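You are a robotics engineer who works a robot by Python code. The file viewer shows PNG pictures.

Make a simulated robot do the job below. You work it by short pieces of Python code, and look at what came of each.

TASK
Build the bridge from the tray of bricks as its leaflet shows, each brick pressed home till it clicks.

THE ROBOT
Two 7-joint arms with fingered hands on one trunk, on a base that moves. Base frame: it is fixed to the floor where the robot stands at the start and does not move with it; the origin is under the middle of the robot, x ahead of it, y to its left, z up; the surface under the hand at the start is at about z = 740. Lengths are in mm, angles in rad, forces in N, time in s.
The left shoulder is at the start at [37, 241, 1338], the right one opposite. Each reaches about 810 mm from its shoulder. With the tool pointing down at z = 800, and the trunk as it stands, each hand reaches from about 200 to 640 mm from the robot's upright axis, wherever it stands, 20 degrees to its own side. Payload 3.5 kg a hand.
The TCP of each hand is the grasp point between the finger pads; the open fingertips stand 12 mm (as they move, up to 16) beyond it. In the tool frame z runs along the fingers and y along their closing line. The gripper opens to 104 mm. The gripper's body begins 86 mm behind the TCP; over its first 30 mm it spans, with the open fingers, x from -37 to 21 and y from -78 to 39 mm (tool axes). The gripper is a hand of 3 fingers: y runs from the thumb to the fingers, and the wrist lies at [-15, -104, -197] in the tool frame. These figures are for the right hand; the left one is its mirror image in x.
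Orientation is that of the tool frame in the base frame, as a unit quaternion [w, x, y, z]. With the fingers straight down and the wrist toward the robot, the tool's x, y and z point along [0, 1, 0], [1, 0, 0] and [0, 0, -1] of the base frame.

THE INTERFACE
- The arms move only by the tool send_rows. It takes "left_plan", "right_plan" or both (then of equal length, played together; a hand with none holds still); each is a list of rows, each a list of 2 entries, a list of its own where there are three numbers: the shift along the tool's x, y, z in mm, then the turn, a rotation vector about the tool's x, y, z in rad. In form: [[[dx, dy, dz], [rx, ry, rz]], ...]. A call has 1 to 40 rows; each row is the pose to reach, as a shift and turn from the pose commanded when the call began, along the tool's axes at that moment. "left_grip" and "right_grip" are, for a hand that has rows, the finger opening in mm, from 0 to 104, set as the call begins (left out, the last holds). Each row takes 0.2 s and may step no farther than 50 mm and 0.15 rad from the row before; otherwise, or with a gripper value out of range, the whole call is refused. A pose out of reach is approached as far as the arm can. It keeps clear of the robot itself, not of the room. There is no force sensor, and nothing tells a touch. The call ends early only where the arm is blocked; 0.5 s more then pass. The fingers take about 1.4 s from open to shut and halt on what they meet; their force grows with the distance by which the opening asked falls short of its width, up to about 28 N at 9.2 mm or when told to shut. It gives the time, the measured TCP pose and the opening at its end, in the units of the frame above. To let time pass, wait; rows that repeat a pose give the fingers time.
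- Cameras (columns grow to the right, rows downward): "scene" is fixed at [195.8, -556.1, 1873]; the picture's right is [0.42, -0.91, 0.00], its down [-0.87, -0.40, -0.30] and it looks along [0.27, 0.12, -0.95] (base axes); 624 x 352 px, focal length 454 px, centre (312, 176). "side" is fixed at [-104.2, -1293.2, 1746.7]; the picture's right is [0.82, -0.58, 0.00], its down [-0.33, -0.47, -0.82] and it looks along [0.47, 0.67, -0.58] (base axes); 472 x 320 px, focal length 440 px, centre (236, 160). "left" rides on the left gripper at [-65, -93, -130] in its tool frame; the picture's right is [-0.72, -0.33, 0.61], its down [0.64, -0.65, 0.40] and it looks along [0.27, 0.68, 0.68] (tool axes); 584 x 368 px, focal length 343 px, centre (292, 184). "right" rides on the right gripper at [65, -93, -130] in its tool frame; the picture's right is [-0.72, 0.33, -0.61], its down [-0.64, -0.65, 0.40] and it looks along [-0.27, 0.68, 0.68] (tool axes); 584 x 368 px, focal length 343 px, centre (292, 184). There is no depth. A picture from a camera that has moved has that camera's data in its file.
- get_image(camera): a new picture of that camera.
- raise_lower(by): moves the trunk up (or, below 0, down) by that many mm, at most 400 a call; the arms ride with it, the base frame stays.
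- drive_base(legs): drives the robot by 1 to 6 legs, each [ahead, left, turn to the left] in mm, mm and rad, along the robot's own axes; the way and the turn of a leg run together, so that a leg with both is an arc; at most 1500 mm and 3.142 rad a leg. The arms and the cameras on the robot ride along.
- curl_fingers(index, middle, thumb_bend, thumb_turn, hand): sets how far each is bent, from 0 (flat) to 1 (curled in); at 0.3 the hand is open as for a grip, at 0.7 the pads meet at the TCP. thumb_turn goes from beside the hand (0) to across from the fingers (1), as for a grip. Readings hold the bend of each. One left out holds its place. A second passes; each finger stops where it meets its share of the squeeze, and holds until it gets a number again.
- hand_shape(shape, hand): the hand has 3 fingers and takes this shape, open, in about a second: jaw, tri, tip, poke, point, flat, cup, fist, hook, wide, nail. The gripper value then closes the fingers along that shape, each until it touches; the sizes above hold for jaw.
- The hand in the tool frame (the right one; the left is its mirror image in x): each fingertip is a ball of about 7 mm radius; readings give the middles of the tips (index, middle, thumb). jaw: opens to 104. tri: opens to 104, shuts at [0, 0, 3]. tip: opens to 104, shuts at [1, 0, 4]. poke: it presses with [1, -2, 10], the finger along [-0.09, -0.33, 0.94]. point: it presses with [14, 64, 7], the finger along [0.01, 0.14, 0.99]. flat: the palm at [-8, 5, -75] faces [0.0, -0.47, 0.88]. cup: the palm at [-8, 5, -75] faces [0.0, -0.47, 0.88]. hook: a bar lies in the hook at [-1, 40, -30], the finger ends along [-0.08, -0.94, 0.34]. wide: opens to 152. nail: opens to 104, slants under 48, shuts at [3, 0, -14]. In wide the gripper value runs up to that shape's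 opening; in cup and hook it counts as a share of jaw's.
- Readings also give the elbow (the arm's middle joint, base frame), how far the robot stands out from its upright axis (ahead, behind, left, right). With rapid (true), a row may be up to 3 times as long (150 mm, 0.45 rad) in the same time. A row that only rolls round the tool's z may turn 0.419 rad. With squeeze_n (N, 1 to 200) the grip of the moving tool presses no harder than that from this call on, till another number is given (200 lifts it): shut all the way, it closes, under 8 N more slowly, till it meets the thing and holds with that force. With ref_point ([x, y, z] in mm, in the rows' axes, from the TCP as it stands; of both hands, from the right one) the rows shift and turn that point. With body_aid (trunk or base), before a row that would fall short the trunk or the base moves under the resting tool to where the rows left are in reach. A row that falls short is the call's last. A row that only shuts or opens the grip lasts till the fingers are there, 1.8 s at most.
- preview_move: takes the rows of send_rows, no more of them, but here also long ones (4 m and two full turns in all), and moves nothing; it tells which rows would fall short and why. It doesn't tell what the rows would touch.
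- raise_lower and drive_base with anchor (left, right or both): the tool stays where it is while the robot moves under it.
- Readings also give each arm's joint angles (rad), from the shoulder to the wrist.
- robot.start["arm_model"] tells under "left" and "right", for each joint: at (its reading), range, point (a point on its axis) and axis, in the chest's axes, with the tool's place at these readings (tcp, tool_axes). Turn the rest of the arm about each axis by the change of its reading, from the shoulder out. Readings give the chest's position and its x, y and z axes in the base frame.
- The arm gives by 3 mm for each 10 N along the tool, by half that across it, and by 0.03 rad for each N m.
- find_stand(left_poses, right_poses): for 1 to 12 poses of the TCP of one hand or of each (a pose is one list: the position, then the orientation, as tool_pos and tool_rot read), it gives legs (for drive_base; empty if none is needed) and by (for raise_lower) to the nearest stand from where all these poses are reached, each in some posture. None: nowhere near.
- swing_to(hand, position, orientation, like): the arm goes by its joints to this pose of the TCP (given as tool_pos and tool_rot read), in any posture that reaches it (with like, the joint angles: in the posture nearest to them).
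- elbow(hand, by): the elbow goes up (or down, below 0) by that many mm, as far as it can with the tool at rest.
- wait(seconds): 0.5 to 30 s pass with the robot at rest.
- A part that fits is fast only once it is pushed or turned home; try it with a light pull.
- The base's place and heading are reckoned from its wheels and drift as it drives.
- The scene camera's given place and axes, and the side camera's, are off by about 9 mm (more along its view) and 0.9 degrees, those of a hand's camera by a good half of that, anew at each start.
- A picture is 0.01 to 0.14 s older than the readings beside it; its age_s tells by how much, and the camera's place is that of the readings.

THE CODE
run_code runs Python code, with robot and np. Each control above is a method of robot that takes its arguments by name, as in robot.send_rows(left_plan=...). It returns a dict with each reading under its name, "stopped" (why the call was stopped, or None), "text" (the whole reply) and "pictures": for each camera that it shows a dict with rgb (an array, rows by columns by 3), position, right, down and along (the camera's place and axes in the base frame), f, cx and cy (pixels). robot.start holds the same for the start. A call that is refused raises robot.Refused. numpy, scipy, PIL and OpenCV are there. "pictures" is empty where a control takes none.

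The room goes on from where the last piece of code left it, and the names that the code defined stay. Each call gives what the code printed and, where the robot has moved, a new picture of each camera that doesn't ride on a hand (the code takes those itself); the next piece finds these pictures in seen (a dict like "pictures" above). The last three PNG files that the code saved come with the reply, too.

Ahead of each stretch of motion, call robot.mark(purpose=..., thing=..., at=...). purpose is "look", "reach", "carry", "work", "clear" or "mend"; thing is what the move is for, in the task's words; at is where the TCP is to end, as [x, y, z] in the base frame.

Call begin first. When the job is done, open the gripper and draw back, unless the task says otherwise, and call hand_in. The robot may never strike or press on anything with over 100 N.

Request:
begin()

```text
The code runs in /workdir/runs/start0.
t: 0.0
left_tool_pos: [472.3, -32.4, 1151.9]
left_tool_rot: [0.0, 0.707, 0.708, 0.0]
left_grip_width: 103.5
left_shape: jaw
left_bend: [0.3, 0.3, 0.3, 0.97]
left_fingertips: [[-6.0, 57.6, 3.4], [11.8, 58.9, 4.5], [-0.1, -58.7, 1.8]]
left_joint angles: [0.876, -0.209, -0.721, 1.733, -0.037, -2.011, 0.73]
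left_elbow: [265.7, 160.5, 1157.1]
right_tool_pos: [304.0, -369.3, 974.7]
right_tool_rot: [-0.001, 0.707, 0.707, 0.0]
right_grip_width: 103.7
right_shape: jaw
right_bend: [0.3, 0.3, 0.3, 0.97]
right_fingertips: [[6.1, 57.7, 3.3], [-10.4, 59.1, 3.9], [0.5, -59.1, 1.5]]
right_joint angles: [-0.616, 0.782, 0.333, 2.365, 0.586, -1.087, 0.393]
right_elbow: [-66.7, -459.8, 1155.5]
trunk travel left (down, up): [-433.0, 321.0]
robot x, y, heading: [-0.6, 2.5, 0.001]
stands out: [548.0, 240.0, 303.0, 535.0]
chest position: [15.9, 0.2, 1338.0]
chest axes: [[0.9989, 0.0, -0.046], [0.0, 1.0, 0.0], [0.046, 0.0, 0.9989]]
at 0 s; pictures: scene, side
```

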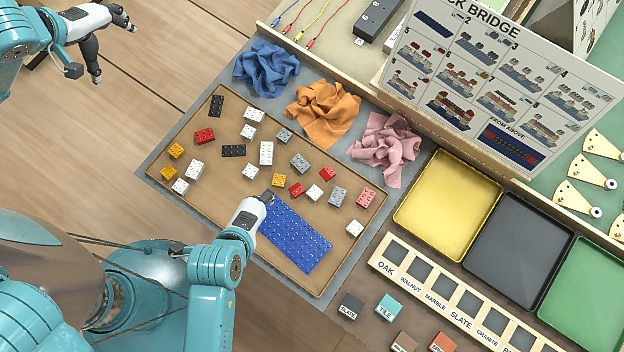

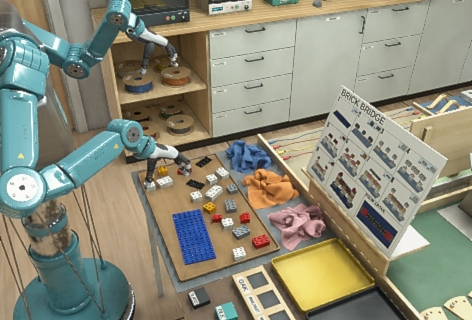

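```python
import numpy as np, cv2
from PIL import Image
print(robot.start.keys())
print(robot.start['arm_model'])
P={}
for c in ['scene','side','left','right']:
    r=robot.get_image(camera=c)
    print(r.keys() if c=='scene' else '')
    p=r['pictures'][c]
    P[c]=p
    print(c,{k:v for k,v in p.items() if k!='rgb'})
def save(img,name,s=1,crop=None):
    if crop is not None:
        x0,y0,x1,y1=crop; img=img[y0:y1,x0:x1]
    if s!=1: img=cv2.resize(img,None,fx=s,fy=s,interpolation=cv2.INTER_CUBIC)
    Image.fromarray(img).save(name)
save(P['left']['rgb'],'l.png',2)
save(P['right']['rgb'],'r.png',2)
save(P['scene']['rgb'],'s.png',5,(370,0,624,190))
```

```text
dict_keys(['stopped', 'text', 't', 'left_tool_pos', 'left_tool_rot', 'left_grip_width', 'left_shape', 'left_bend', 'left_fingertips', 'left_joint angles', 'left_elbow', 'right_tool_pos', 'right_tool_rot', 'right_grip_width', 'right_shape', 'right_bend', 'right_fingertips', 'right_joint angles', 'right_elbow', 'trunk travel left (down, up)', 'robot x, y, heading', 'stands out', 'chest position', 'chest axes', 'pictures', 'arm_model'])
{'left': {'at': [0.87616, -0.20961, -0.7203, 1.73329, -0.03665, -2.00992, 0.72902], 'range': [[-1.15192, 2.96706], [-0.40143, 2.56563], [-2.56563, 2.56563], [0.03491, 2.51327], [-2.86234, 2.86234], [-2.00713, 2.00713], [-3.00197, 3.00197]], 'point': [[20.0, 173.5, 0.0], [20.0, 240.5, 0.0], [88.0, 221.7, -56.7], [257.4, 159.2, -169.7], [302.7, 96.6, -116.9], [349.9, -17.5, 26.6], [385.0, -17.5, -15.8]], 'axis': [[0.0, -1.0, 0.0], [0.6402, 0.0, 0.7682], [-0.7514, 0.208, 0.6262], [-0.5423, -0.7352, -0.4066], [-0.2493, 0.603, -0.7578], [-0.5126, -0.7461, -0.425], [-0.6377, -0.0008, 0.7703]], 'slides': [False, False, False, False, False, False, False], 'tcp': [463.2, -32.5, -165.7], 'tool_axes':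 [[-0.0008, 1.0, 0.0004], [0.999, 0.0008, 0.0457], [0.0457, 0.0004, -0.999]]}, 'right': {'at': [-0.61523, 0.78208, 0.33423, 2.36475, 0.58713, -1.08699, 0.39235], 'range': [[-1.15192, 2.96706], [-0.40143, 2.56563], [-2.56563, 2.56563], [0.03491, 2.51327], [-2.86234, 2.86234], [-2.00713, 2.00713], [-3.00197, 3.00197]], 'point': [[20.0, -173.5, 0.0], [20.0, -240.5, 0.0], [-17.1, -304.3, -52.4], [-77.5, -459.8, -185.0], [15.3, -448.5, -189.4], [190.7, -384.2, -158.5], [225.8, -384.2, -200.9]], 'axis': [[0.0, -1.0, 0.0], [-0.8166, 0.0, 0.5772], [-0.4095, -0.7047, -0.5793], [0.1165, -0.6702, 0.733], [0.9264, 0.3394, 0.1632], [0.2953, -0.9236, 0.2444], [0.6378, 0.0001, -0.7702]], 'slides': [False, False, False, False, False, False, False], 'tcp': [304.0, -369.1, -350.8], 'tool_axes': [[-0.0009, 1.0, -0.0007], [0.9989, 0.001, 0.0458], [0.0458, -0.0006, -0.9989]]}}
dict_keys(['stopped', 'text', 'taken', 'pictures'])
scene {'position': array([ 195.8, -556.1, 1873. ]), 'right': array([ 0.4162, -0.9093,  0.    ]), 'down': array([-0.8674, -0.397 , -0.3001]), 'along': array([ 0.2729,  0.1249, -0.9539]), 'f': 454.2, 'cx': 312.0, 'cy': 176.0, 'age_s': 0.088}

side {'position': array([ -104.2, -1293.2,  1746.7]), 'right': array([ 0.8169, -0.5768,  0.    ]), 'down': array([-0.334 , -0.4731, -0.8152]), 'along': array([ 0.4702,  0.666 , -0.5791]), 'f': 439.6, 'cx': 236.0, 'cy': 160.0, 'age_s': 0.116}

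left {'position': array([ 379. ,  -99.4, 1282.9]), 'right': array([-0.3263, -0.7194, -0.6132]), 'down': array([-0.6544,  0.64  , -0.4026]), 'along': array([ 0.6822,  0.2699, -0.6796]), 'f': 343.0, 'cx': 292.0, 'cy': 184.0, 'age_s': 0.038}

right {'position': array([ 211. , -303.8, 1103.8]), 'right': array([ 0.3273, -0.7187,  0.6134]), 'down': array([-0.6516, -0.6418, -0.4044]), 'along': array([ 0.6844, -0.2673, -0.6783]), 'f': 343.0, 'cx': 292.0, 'cy': 184.0, 'age_s': 0.022}
at 0 s; pictures: l.png, r.png, s.png
```

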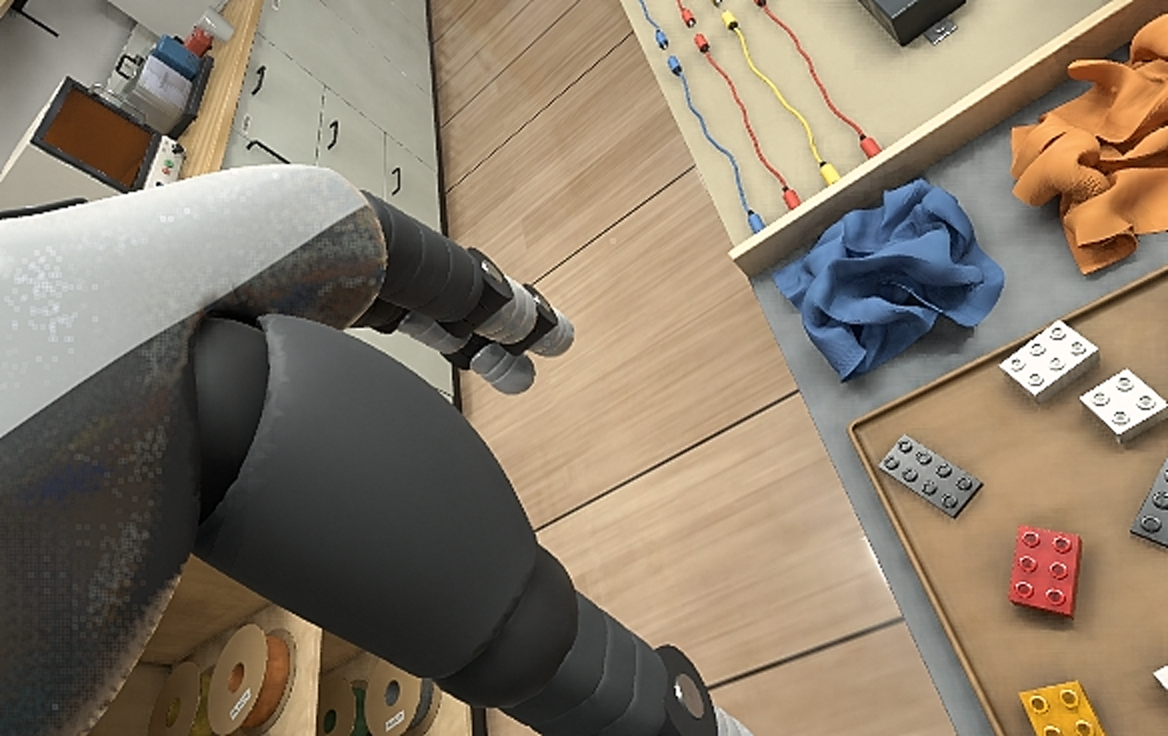

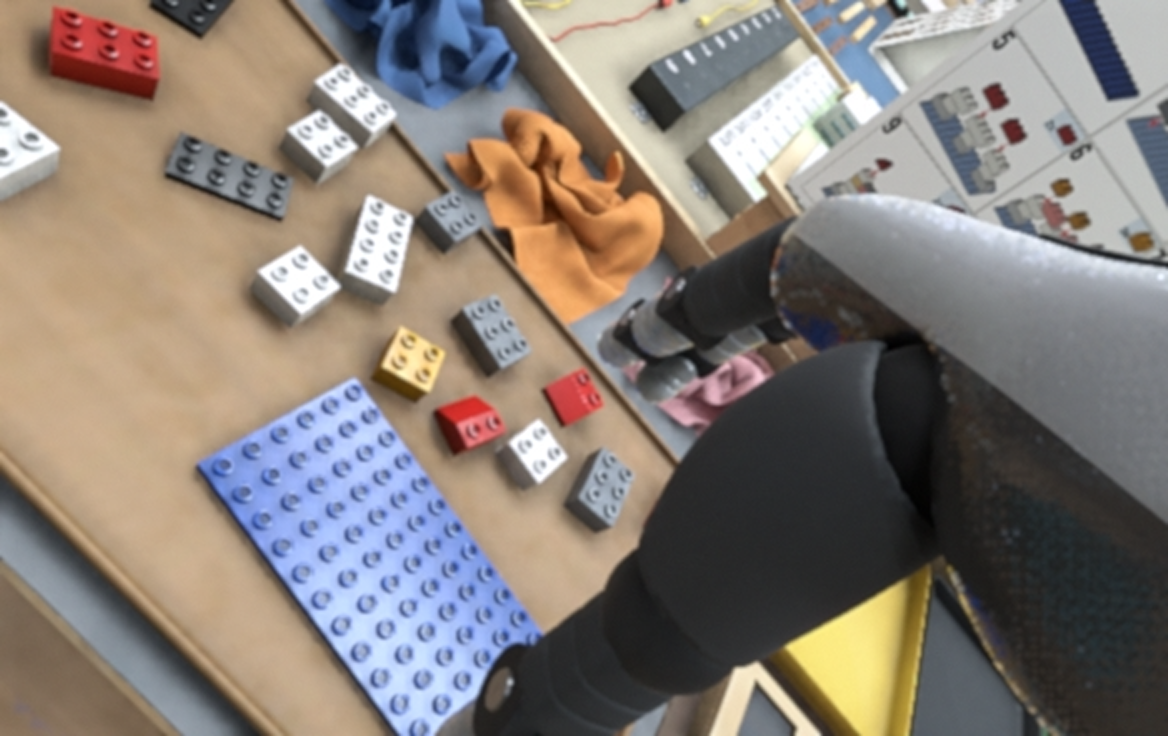

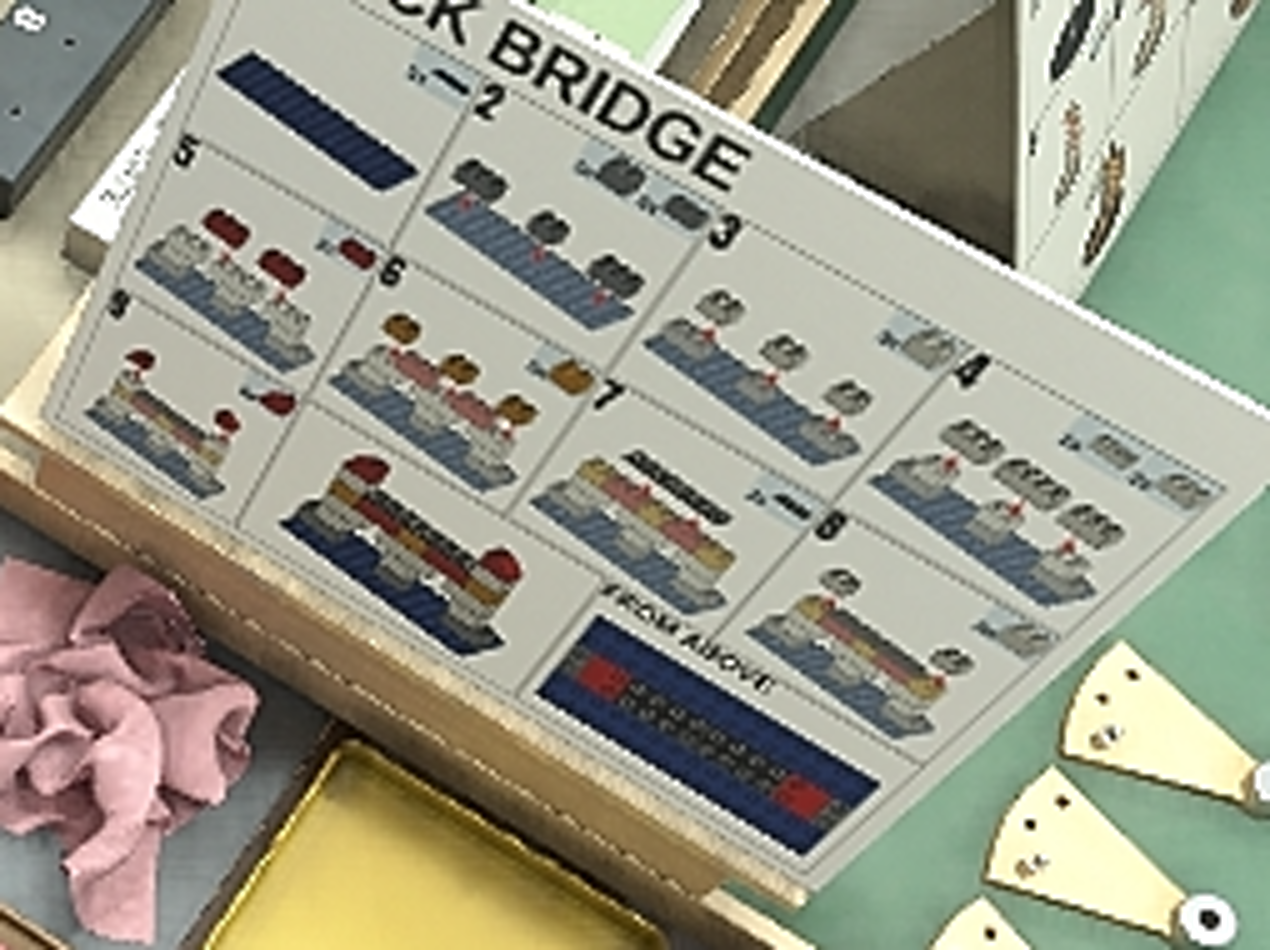

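```python
from scipy.spatial.transform import Rotation as Rot
def ray(p,u,v):
    d=p['along']+p['right']*(u-p['cx'])/p['f']+p['down']*(v-p['cy'])/p['f']
    return d/np.linalg.norm(d)
def onz(p,u,v,z):
    d=ray(p,u,v); t=(z-p['position'][2])/d[2]; return p['position']+t*d
def proj(p,X):
    X=np.atleast_2d(np.array(X,float))-p['position']
    zz=X@p['along']
    return np.stack([p['cx']+p['f']*(X@p['right'])/zz,p['cy']+p['f']*(X@p['down'])/zz],-1)
def ortho(p,x0,x1,y0,y1,z,s=2):
    # picture: up = +x, left = +y
    xs=np.arange(x1,x0,-1/s); ys=np.arange(y1,y0,-1/s)
    Y,X=np.meshgrid(ys,xs)
    uv=proj(p,np.stack([X.ravel(),Y.ravel(),np.full(X.size,z)],-1)).astype(np.float32)
    return cv2.remap(p['rgb'],uv[:,0].reshape(X.shape)-0.5,uv[:,1].reshape(X.shape)-0.5,cv2.INTER_CUBIC)
def grid(img,x0,x1,y0,y1,s,step=50):
    img=img.copy()
    for x in np.arange(np.ceil(x0/step)*step,x1,step):
        r=int((x1-x)*s); cv2.line(img,(0,r),(12,r),(255,255,0),1); cv2.putText(img,str(int(x)),(14,r+4),0,0.4,(255,255,0),1)
    for y in np.arange(np.ceil(y0/step)*step,y1,step):
        c=int((y1-y)*s); cv2.line(img,(c,0),(c,12),(255,255,0),1); cv2.putText(img,str(int(y)),(c-14,24),0,0.4,(255,255,0),1)
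    return img
o=ortho(P['scene'],200,700,-680,0,760,2)
save(grid(o,200,700,-680,0,2),'o.png')
o=ortho(P['side'],200,700,-680,0,760,2)
save(grid(o,200,700,-680,0,2),'o2.png')
save(P['side']['rgb'],'s.png',6,(290,75,460,260))
```

```text
at 0 s; pictures: o.png, o2.png, s.png
```

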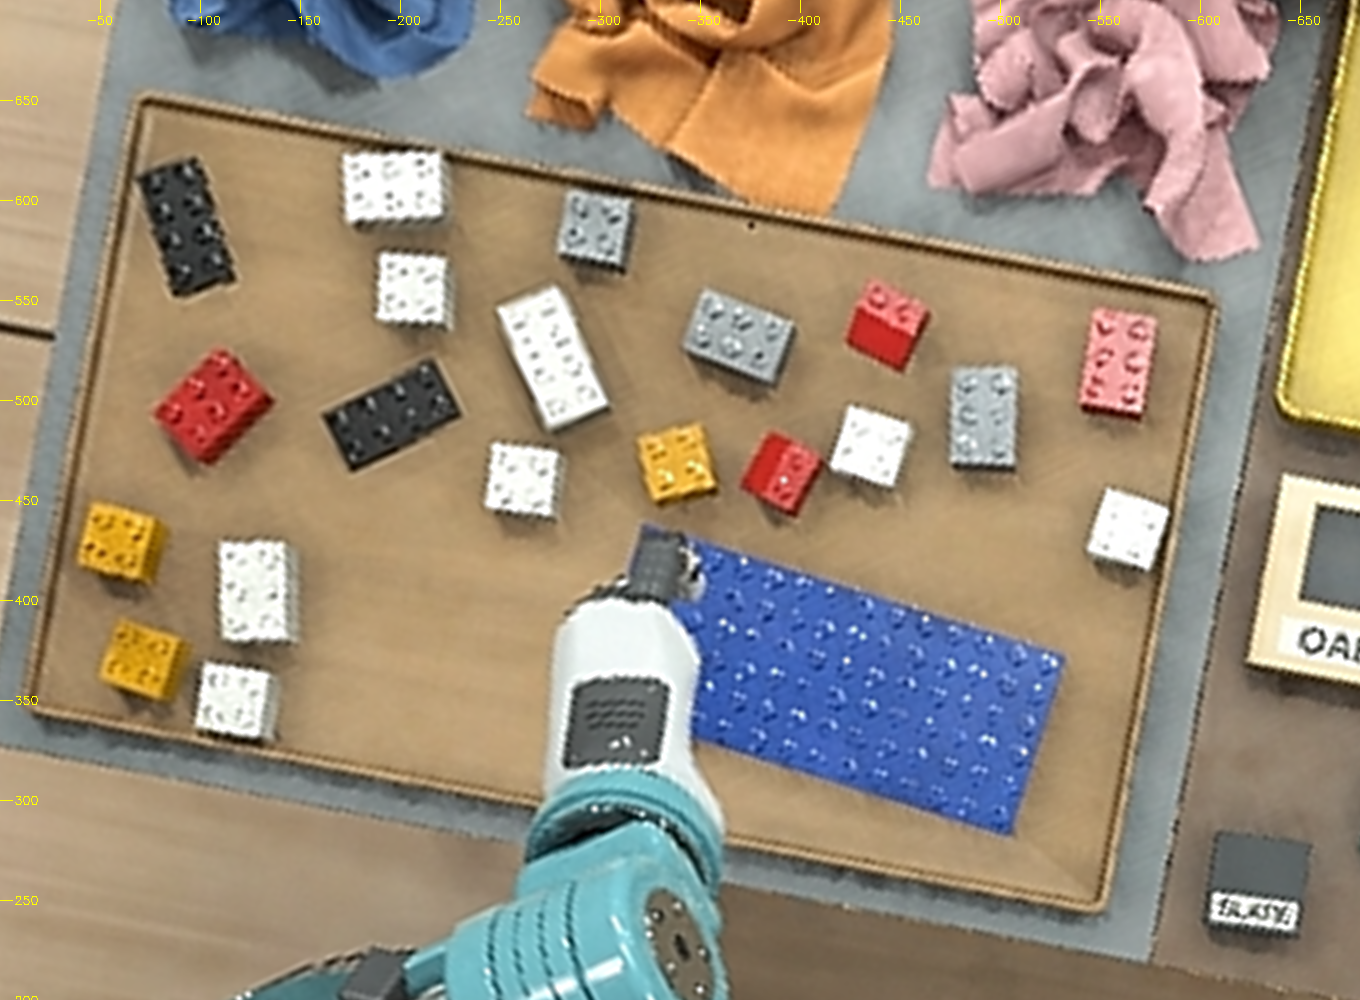

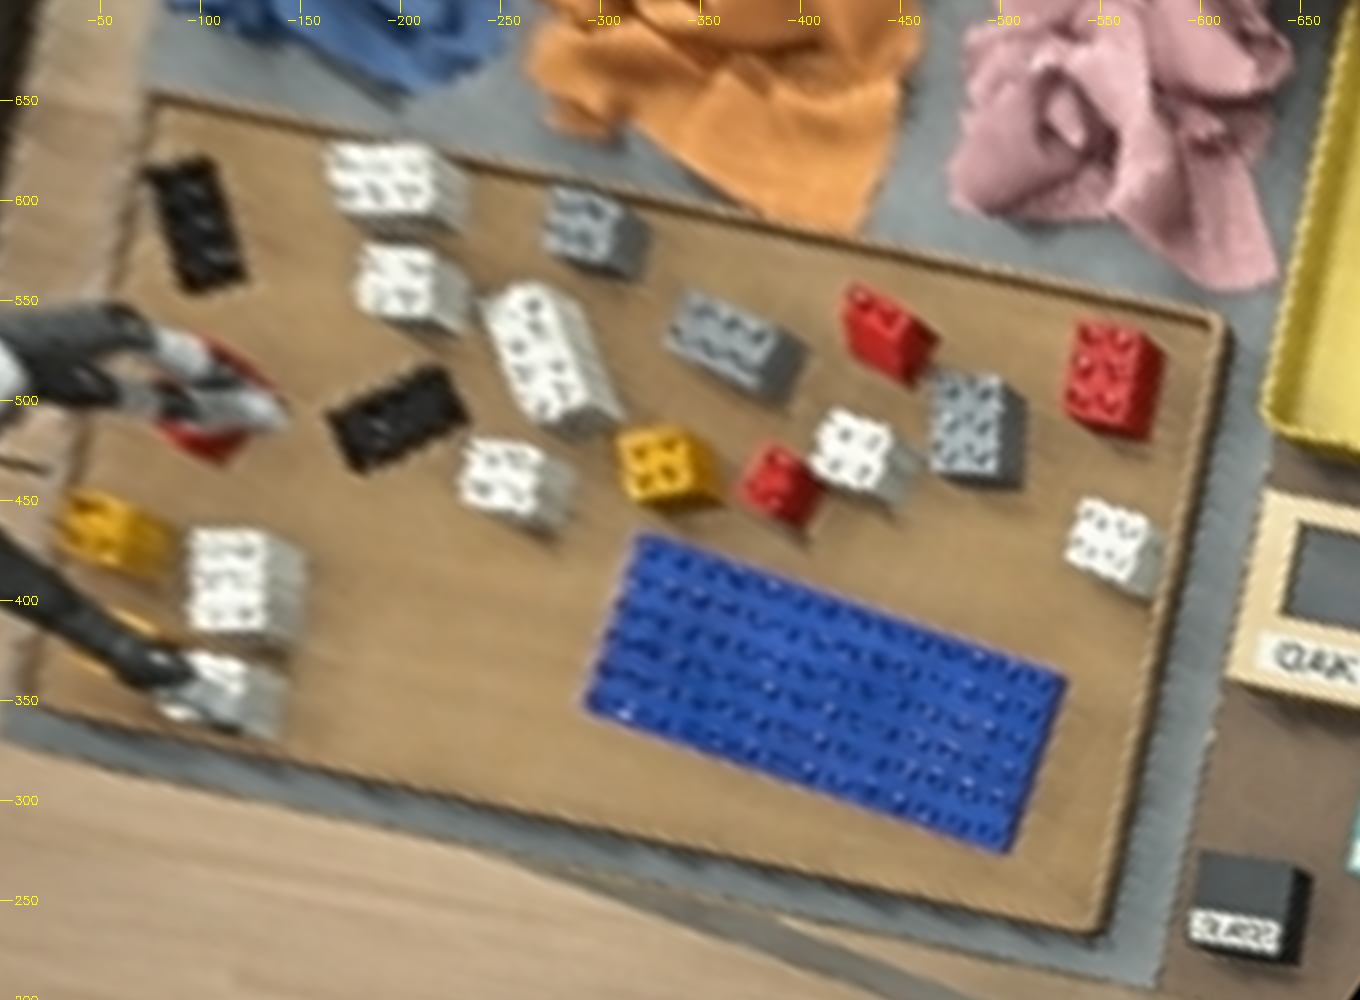

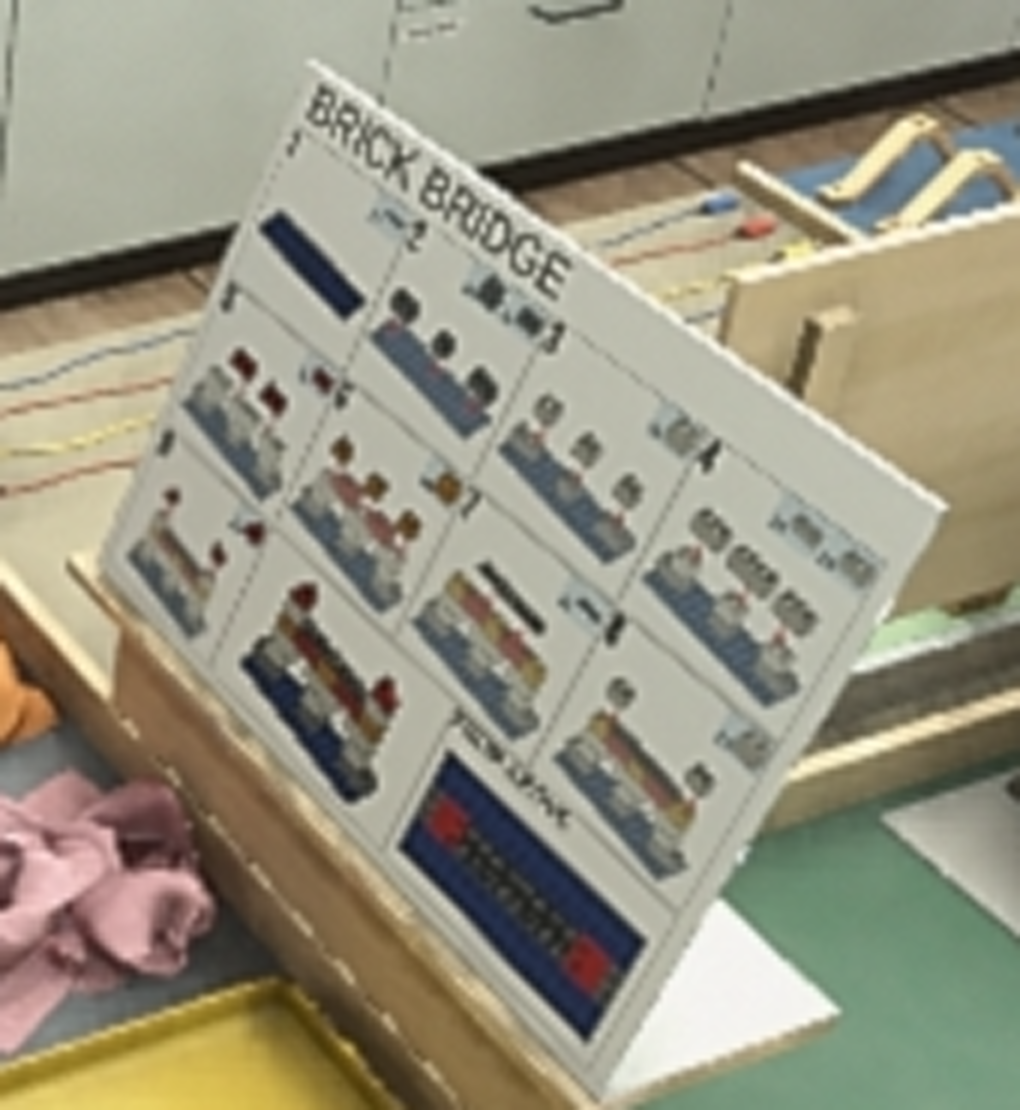

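```python
def avg(c,n=8):
    ims=[]
    for i in range(n):
        p=robot.get_image(camera=c)['pictures'][c]; ims.append(p['rgb'].astype(float))
    p=dict(p); p['rgb']=np.clip(np.mean(ims,0)+.5,0,255).astype(np.uint8); p['sd']=np.std(ims,0).mean()
    return p
for c in ['scene','side','left','right']:
    P[c]=avg(c,10); print(P[c]['sd'])
P0=dict(P)
# leaflet grid corners (scene crop at 5x from (370,0))
src=np.float32([[483,80],[1228,488],[812,872],[238,525]])/5+np.float32([370,0])
W,H=1500,1300
dst=np.float32([[100,100],[1600,100],[1600,1250],[100,1250]])
Hm=cv2.getPerspectiveTransform(src-0.5,dst+np.float32([500,0]))
w=cv2.warpPerspective(P['scene']['rgb'],Hm,(2200,1350),flags=cv2.INTER_LANCZOS4)
save(w,'w.png',0.75)
save(w,'w2.png',1,(550,850,2200,1300))
```

```text
0.6994890855670339
0.7064463984281486
4.01409646868069
6.2982161933988925
at 0 s; pictures: w.png, w2.png
```

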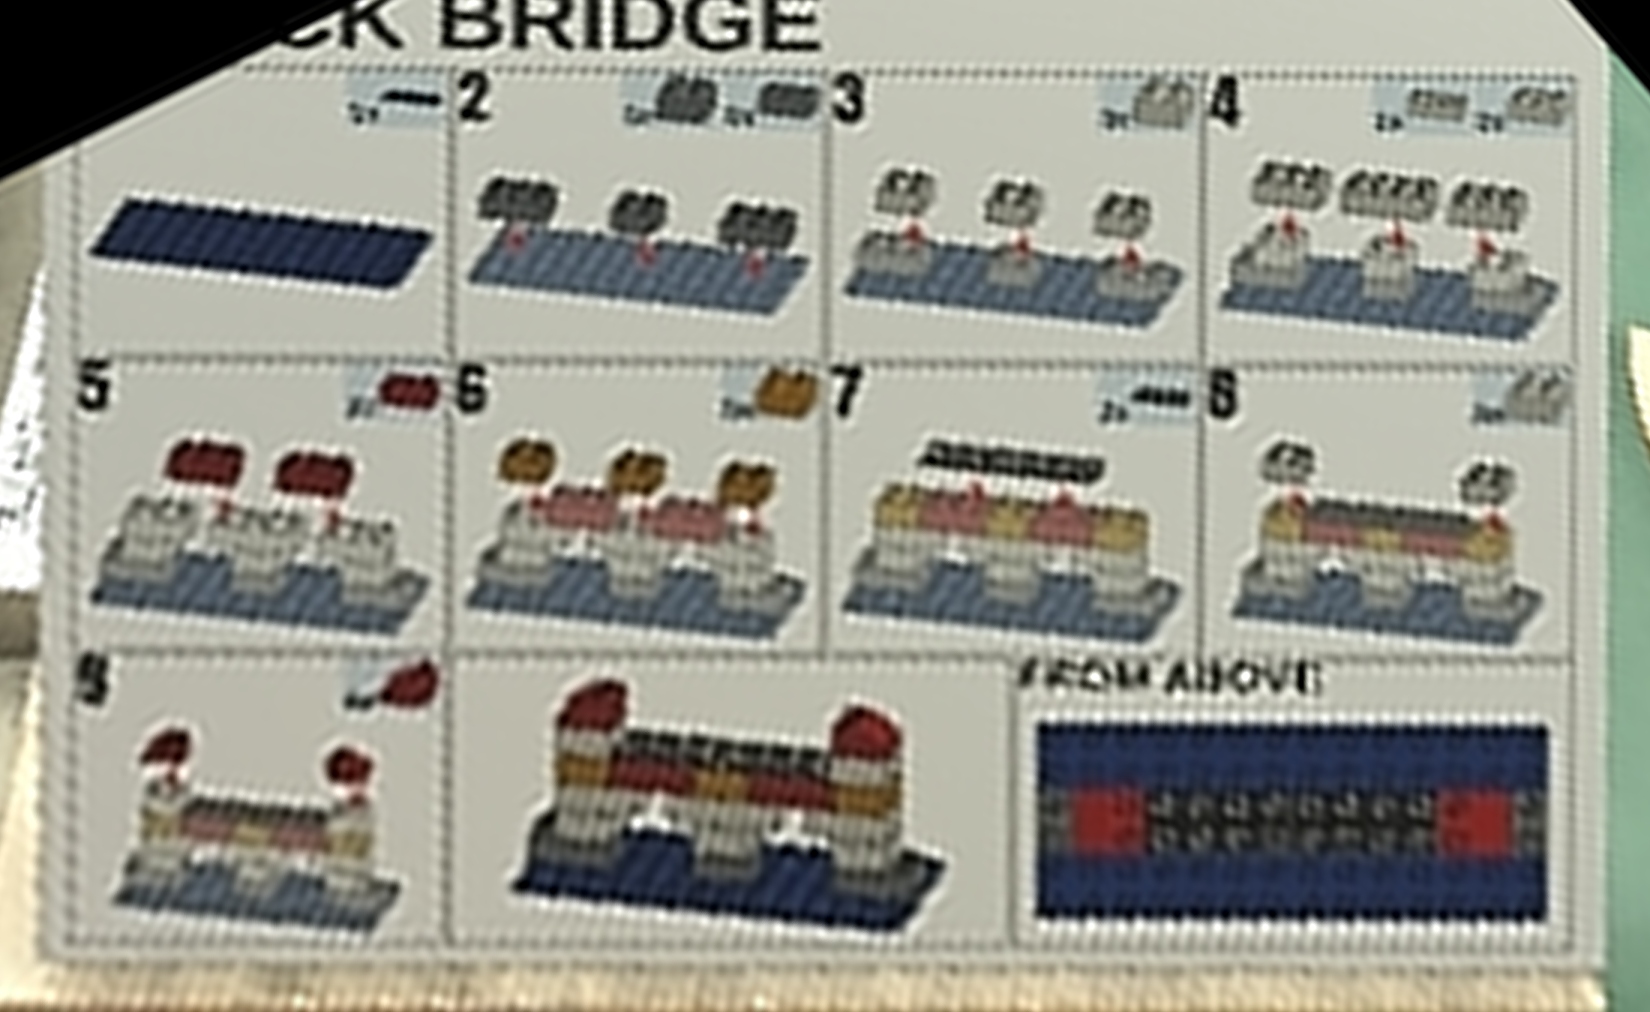

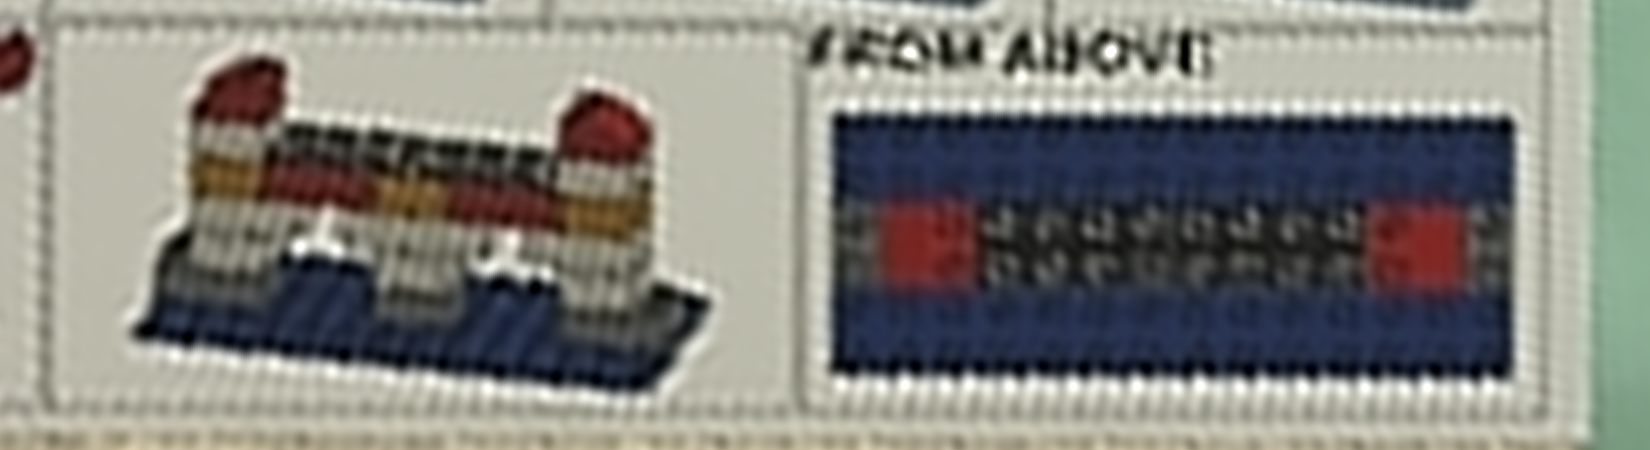

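```python
import time
def Rdown(psi):
    a=np.radians(psi); y=np.array([np.cos(a),np.sin(a),0]); z=np.array([0,0,-1.]); x=np.cross(y,z)
    return np.stack([x,y,z],1)
def quat(R):
    q=Rot.from_matrix(R).as_quat(); return [q[3],q[0],q[1],q[2]]
def q2R(q): return Rot.from_quat([q[1],q[2],q[3],q[0]]).as_matrix()
B0={'g3a':(532,-369,-21),'g3b':(491,-492,-92),'g2':(585,-298,-8),
'w2a':(556,-206,-93),'w2b':(460,-261,-4),'w2c':(477,-435,-15),'w2d':(436,-564,-15),'w2e':(349,-117,-5),
'w3a':(606,-196,1),'w3b':(405,-127,-90),'w4':(521,-276,-65),'r3a':(497,-106,42),'r3b':(518,-559,-97),
'y2a':(429,-60,-13),'y2b':(371,-72,-15),'y2c':(468,-338,13),'k4a':(587,-93,-72),'k4b':(493,-196,26),'sR':(538,-444,-111),'sL':(464,-391,-27)}
for k,(x,y,a) in B0.items():
    r=robot.find_stand(right_poses=[[x,y,765]+quat(Rdown(a))])
    print(k,r['text'][:200])
save(P['right']['rgb'],'r.png',4,(0,0,380,368))
save(P['left']['rgb'],'l.png',6,(410,130,584,368))
```

```text
g3a legs: []
by: -200.0
g3b legs: []
by: -200.0
g2 legs: []
by: -200.0
w2a legs: []
by: -300.0
w2b legs: []
by: -100.0
w2c legs: []
by: -100.0
w2d legs: []
by: -200.0
w2e legs: []
by: 0.0
w3a legs: []
by: -200.0
w3b legs: []
by: -200.0
w4 legs: []
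by: -200.0
r3a legs: []
by: -100.0
r3b legs: []
by: -300.0
y2a legs: []
by: -100.0
y2b legs: []
by: -100.0
y2c legs: []
by: -100.0
k4a legs: []
by: -400.0
k4b legs: []
by: -100.0
sR legs: []
by: -300.0
sL legs: []
by: -100.0
at 0 s; pictures: scene, side, r.png, l.png
```

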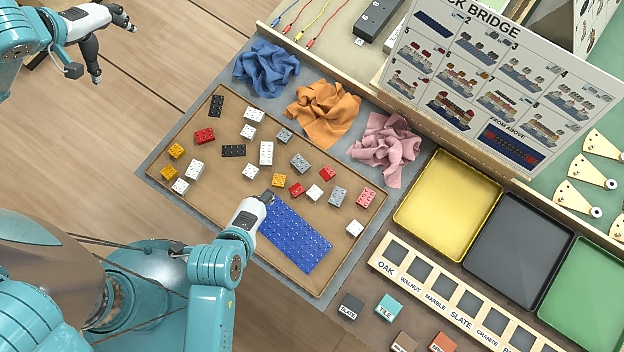

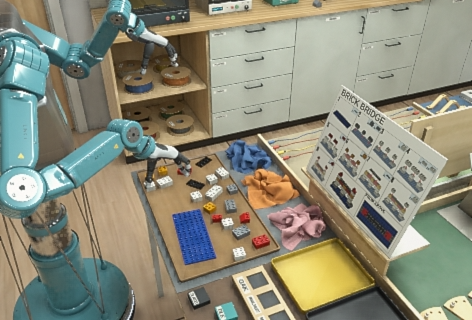

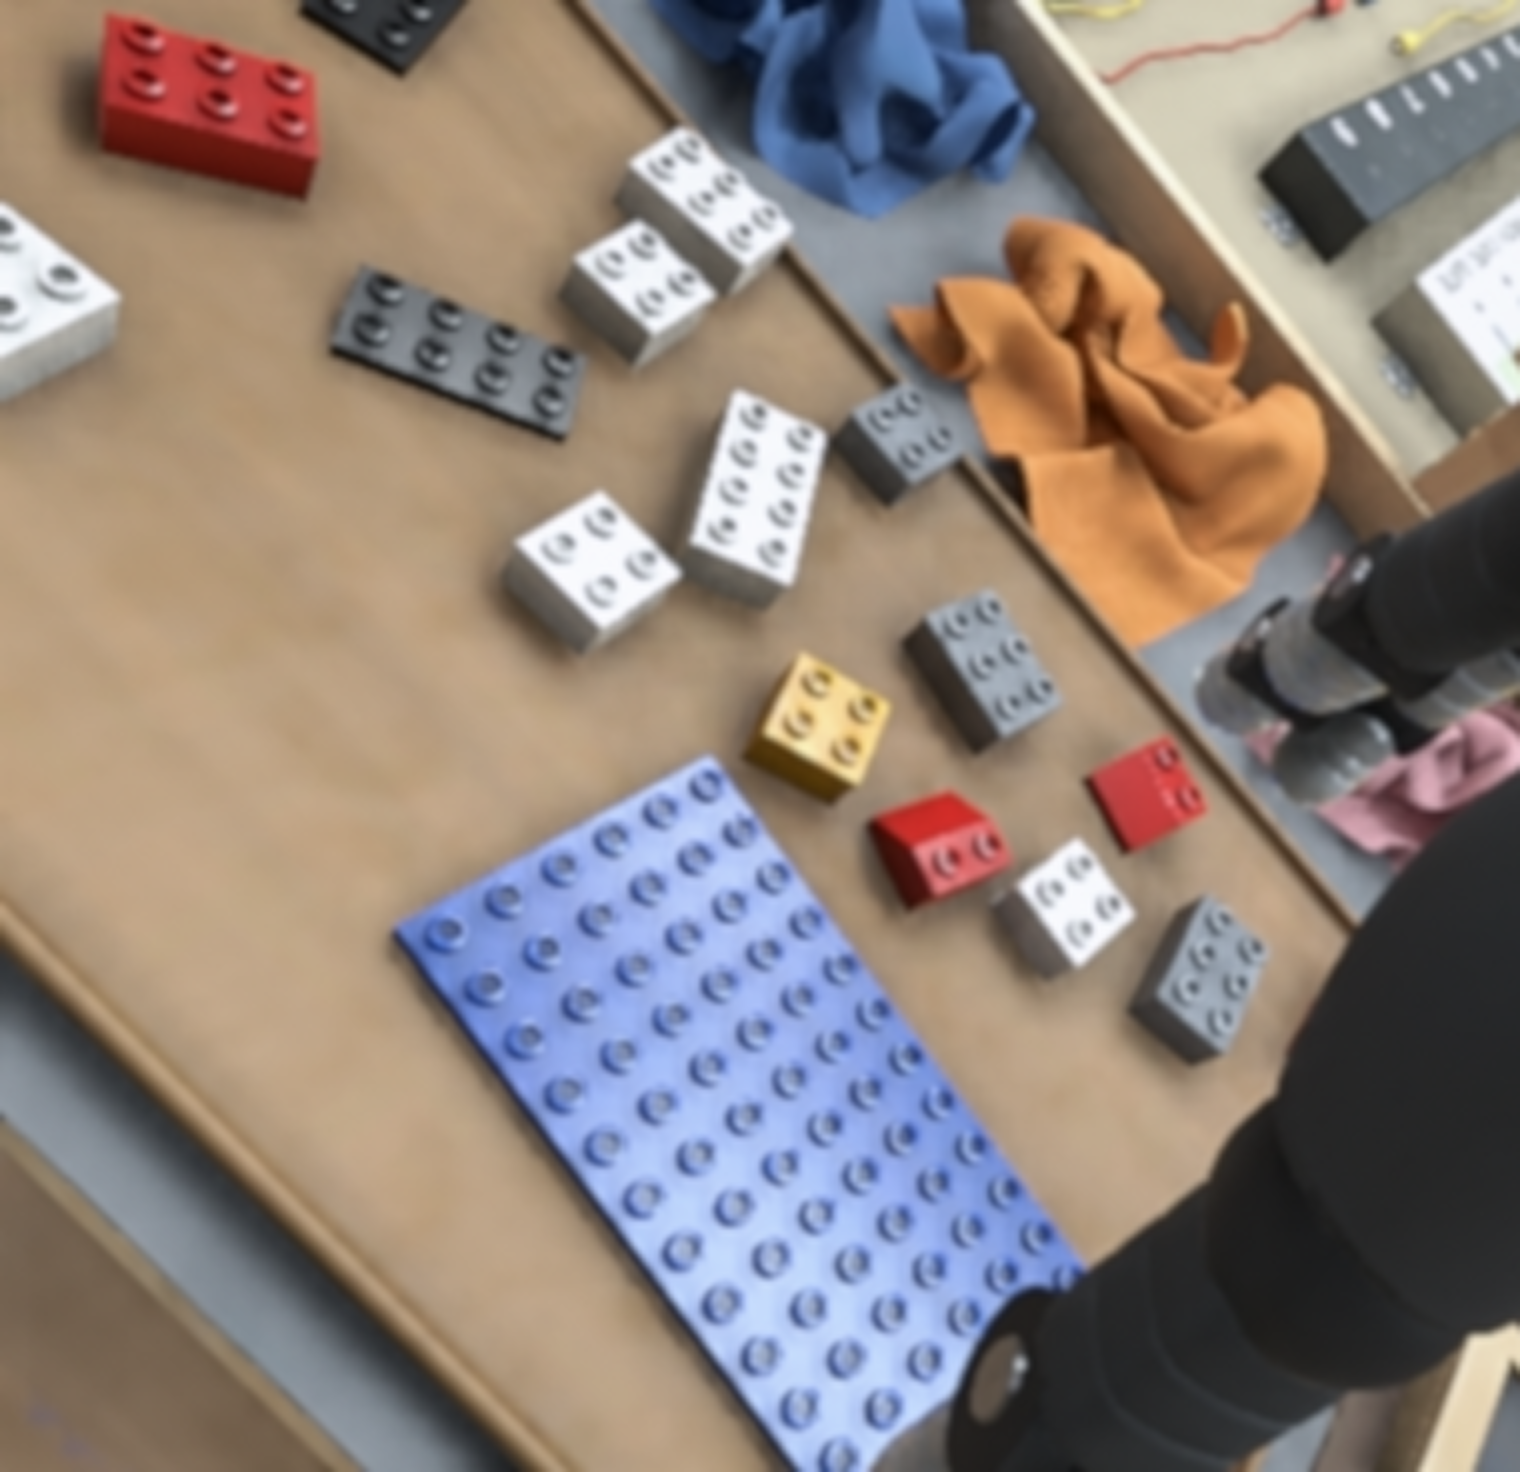

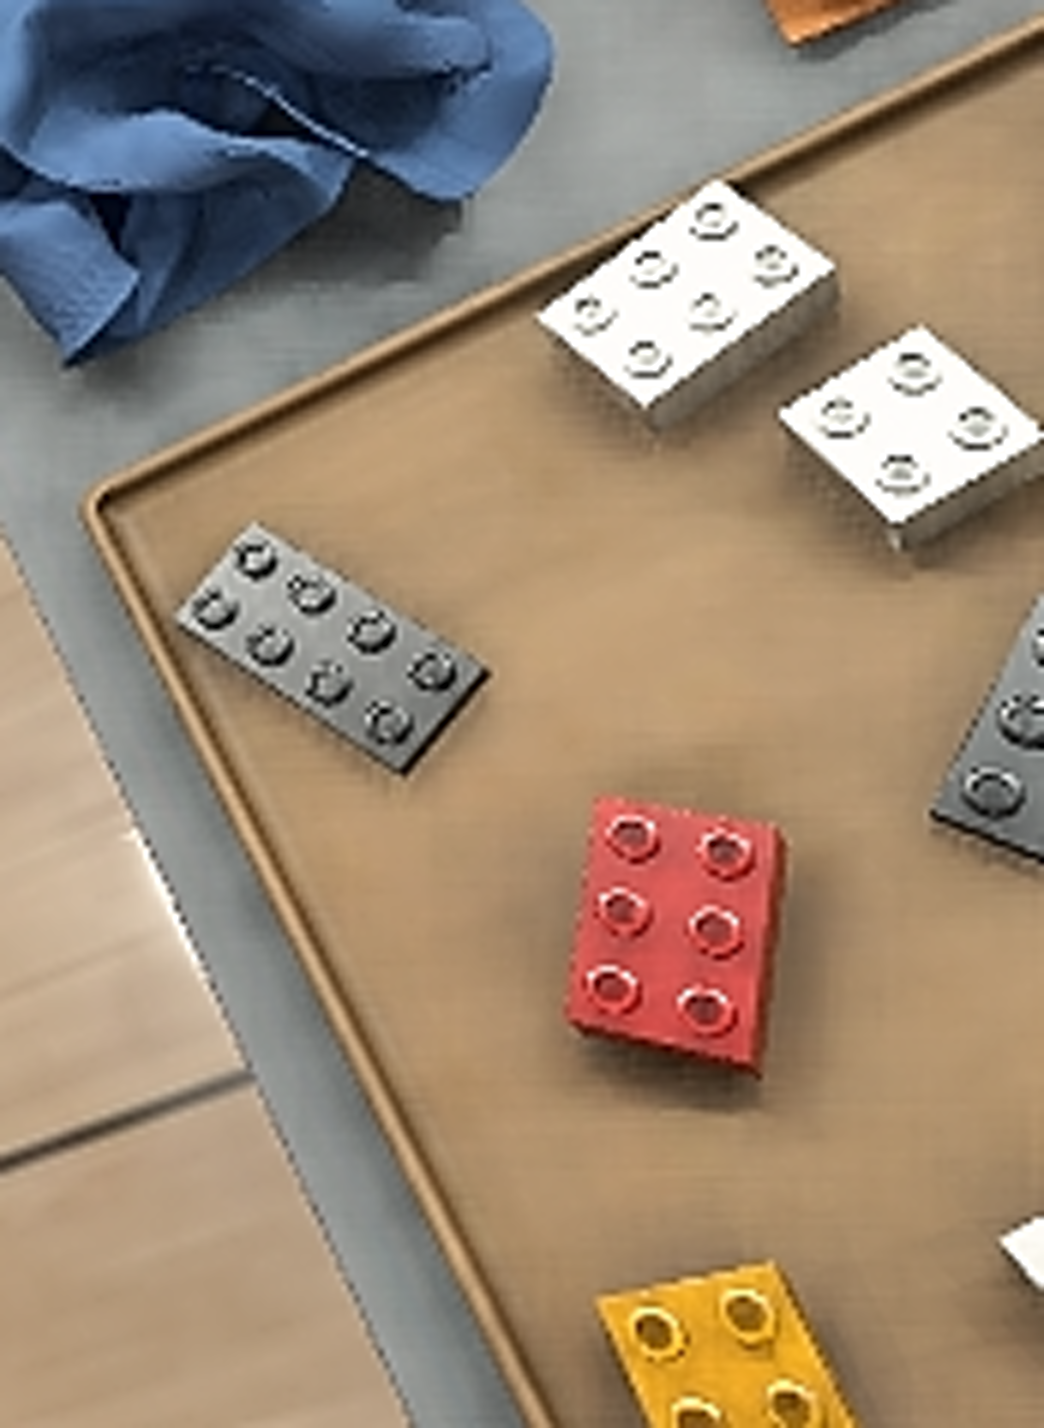

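```python
hard=['g2','w2a','w3a','r3b','k4a','sR','w2d','w3b','r3a','y2b']
poses=[[B0[k][0],B0[k][1],765]+quat(Rdown(B0[k][2])) for k in hard]+[[335,-510,770]+quat(Rdown(-17)),[380,-340,900]+quat(Rdown(-17))]
print(robot.find_stand(right_poses=poses)['text'])
poses2=[p for k,p in zip(hard+['a','b'],poses) if k!='k4a']
print(robot.find_stand(right_poses=poses2)['text'])
for a in [-72,108]:
    print(a,robot.find_stand(right_poses=[[587,-93,755]+quat(Rdown(a))])['text'])
for k in ['w2a','w3b','g3b','r3b','w4']:
    x,y,a=B0[k]
    print(k,robot.find_stand(right_poses=[[x,y,765]+quat(Rdown(a+180))])['text'])
import os; print(os.cpu_count())
try:
    import numba; print('numba')
except Exception as e: print(e)
print(robot.start['text'])
```

```text
legs: [[-75.0, 0.0, 0.0]]
by: -400.0
legs: [[-75.0, 0.0, 0.0]]
by: -400.0
-72 legs: []
by: -400.0
108 legs: []
by: -400.0
w2a legs: []
by: -300.0
w3b legs: []
by: -100.0
g3b legs: [[75.0, -75.0, 0.0]]
by: -300.0
r3b legs: [[75.0, -150.0, 0.0]]
by: -300.0
w4 legs: [[75.0, 0.0, 0.0]]
by: -200.0
2
No module named 'numba'
t: 0.0
left_tool_pos: [472.3, -32.4, 1151.9]
left_tool_rot: [0.0, 0.707, 0.708, 0.0]
left_grip_width: 103.5
left_shape: jaw
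left_bend: [0.3, 0.3, 0.3, 0.97]
left_fingertips: [[-6.0, 57.6, 3.4], [11.8, 58.9, 4.5], [-0.1, -58.7, 1.8]]
left_joint angles: [0.876, -0.209, -0.721, 1.733, -0.037, -2.011, 0.73]
left_elbow: [265.7, 160.5, 1157.1]
right_tool_pos: [304.0, -369.3, 974.7]
right_tool_rot: [-0.001, 0.707, 0.707, 0.0]
right_grip_width: 103.7
right_shape: jaw
right_bend: [0.3, 0.3, 0.3, 0.97]
right_fingertips: [[6.1, 57.7, 3.3], [-10.4, 59.1, 3.9], [0.5, -59.1, 1.5]]
right_joint angles: [-0.616, 0.782, 0.333, 2.365, 0.586, -1.087, 0.393]
right_elbow: [-66.7, -459.8, 1155.5]
trunk travel left (down, up): [-433.0, 321.0]
robot x, y, heading: [-0.6, 2.5, 0.001]
stands out: [548.0, 240.0, 303.0, 535.0]
chest position: [15.9, 0.2, 1338.0]
chest axes: [[0.9989, 0.0, -0.046], [0.0, 1.0, 0.0], [0.046, 0.0, 0.9989]]
at 0 s; pictures: scene, side
```

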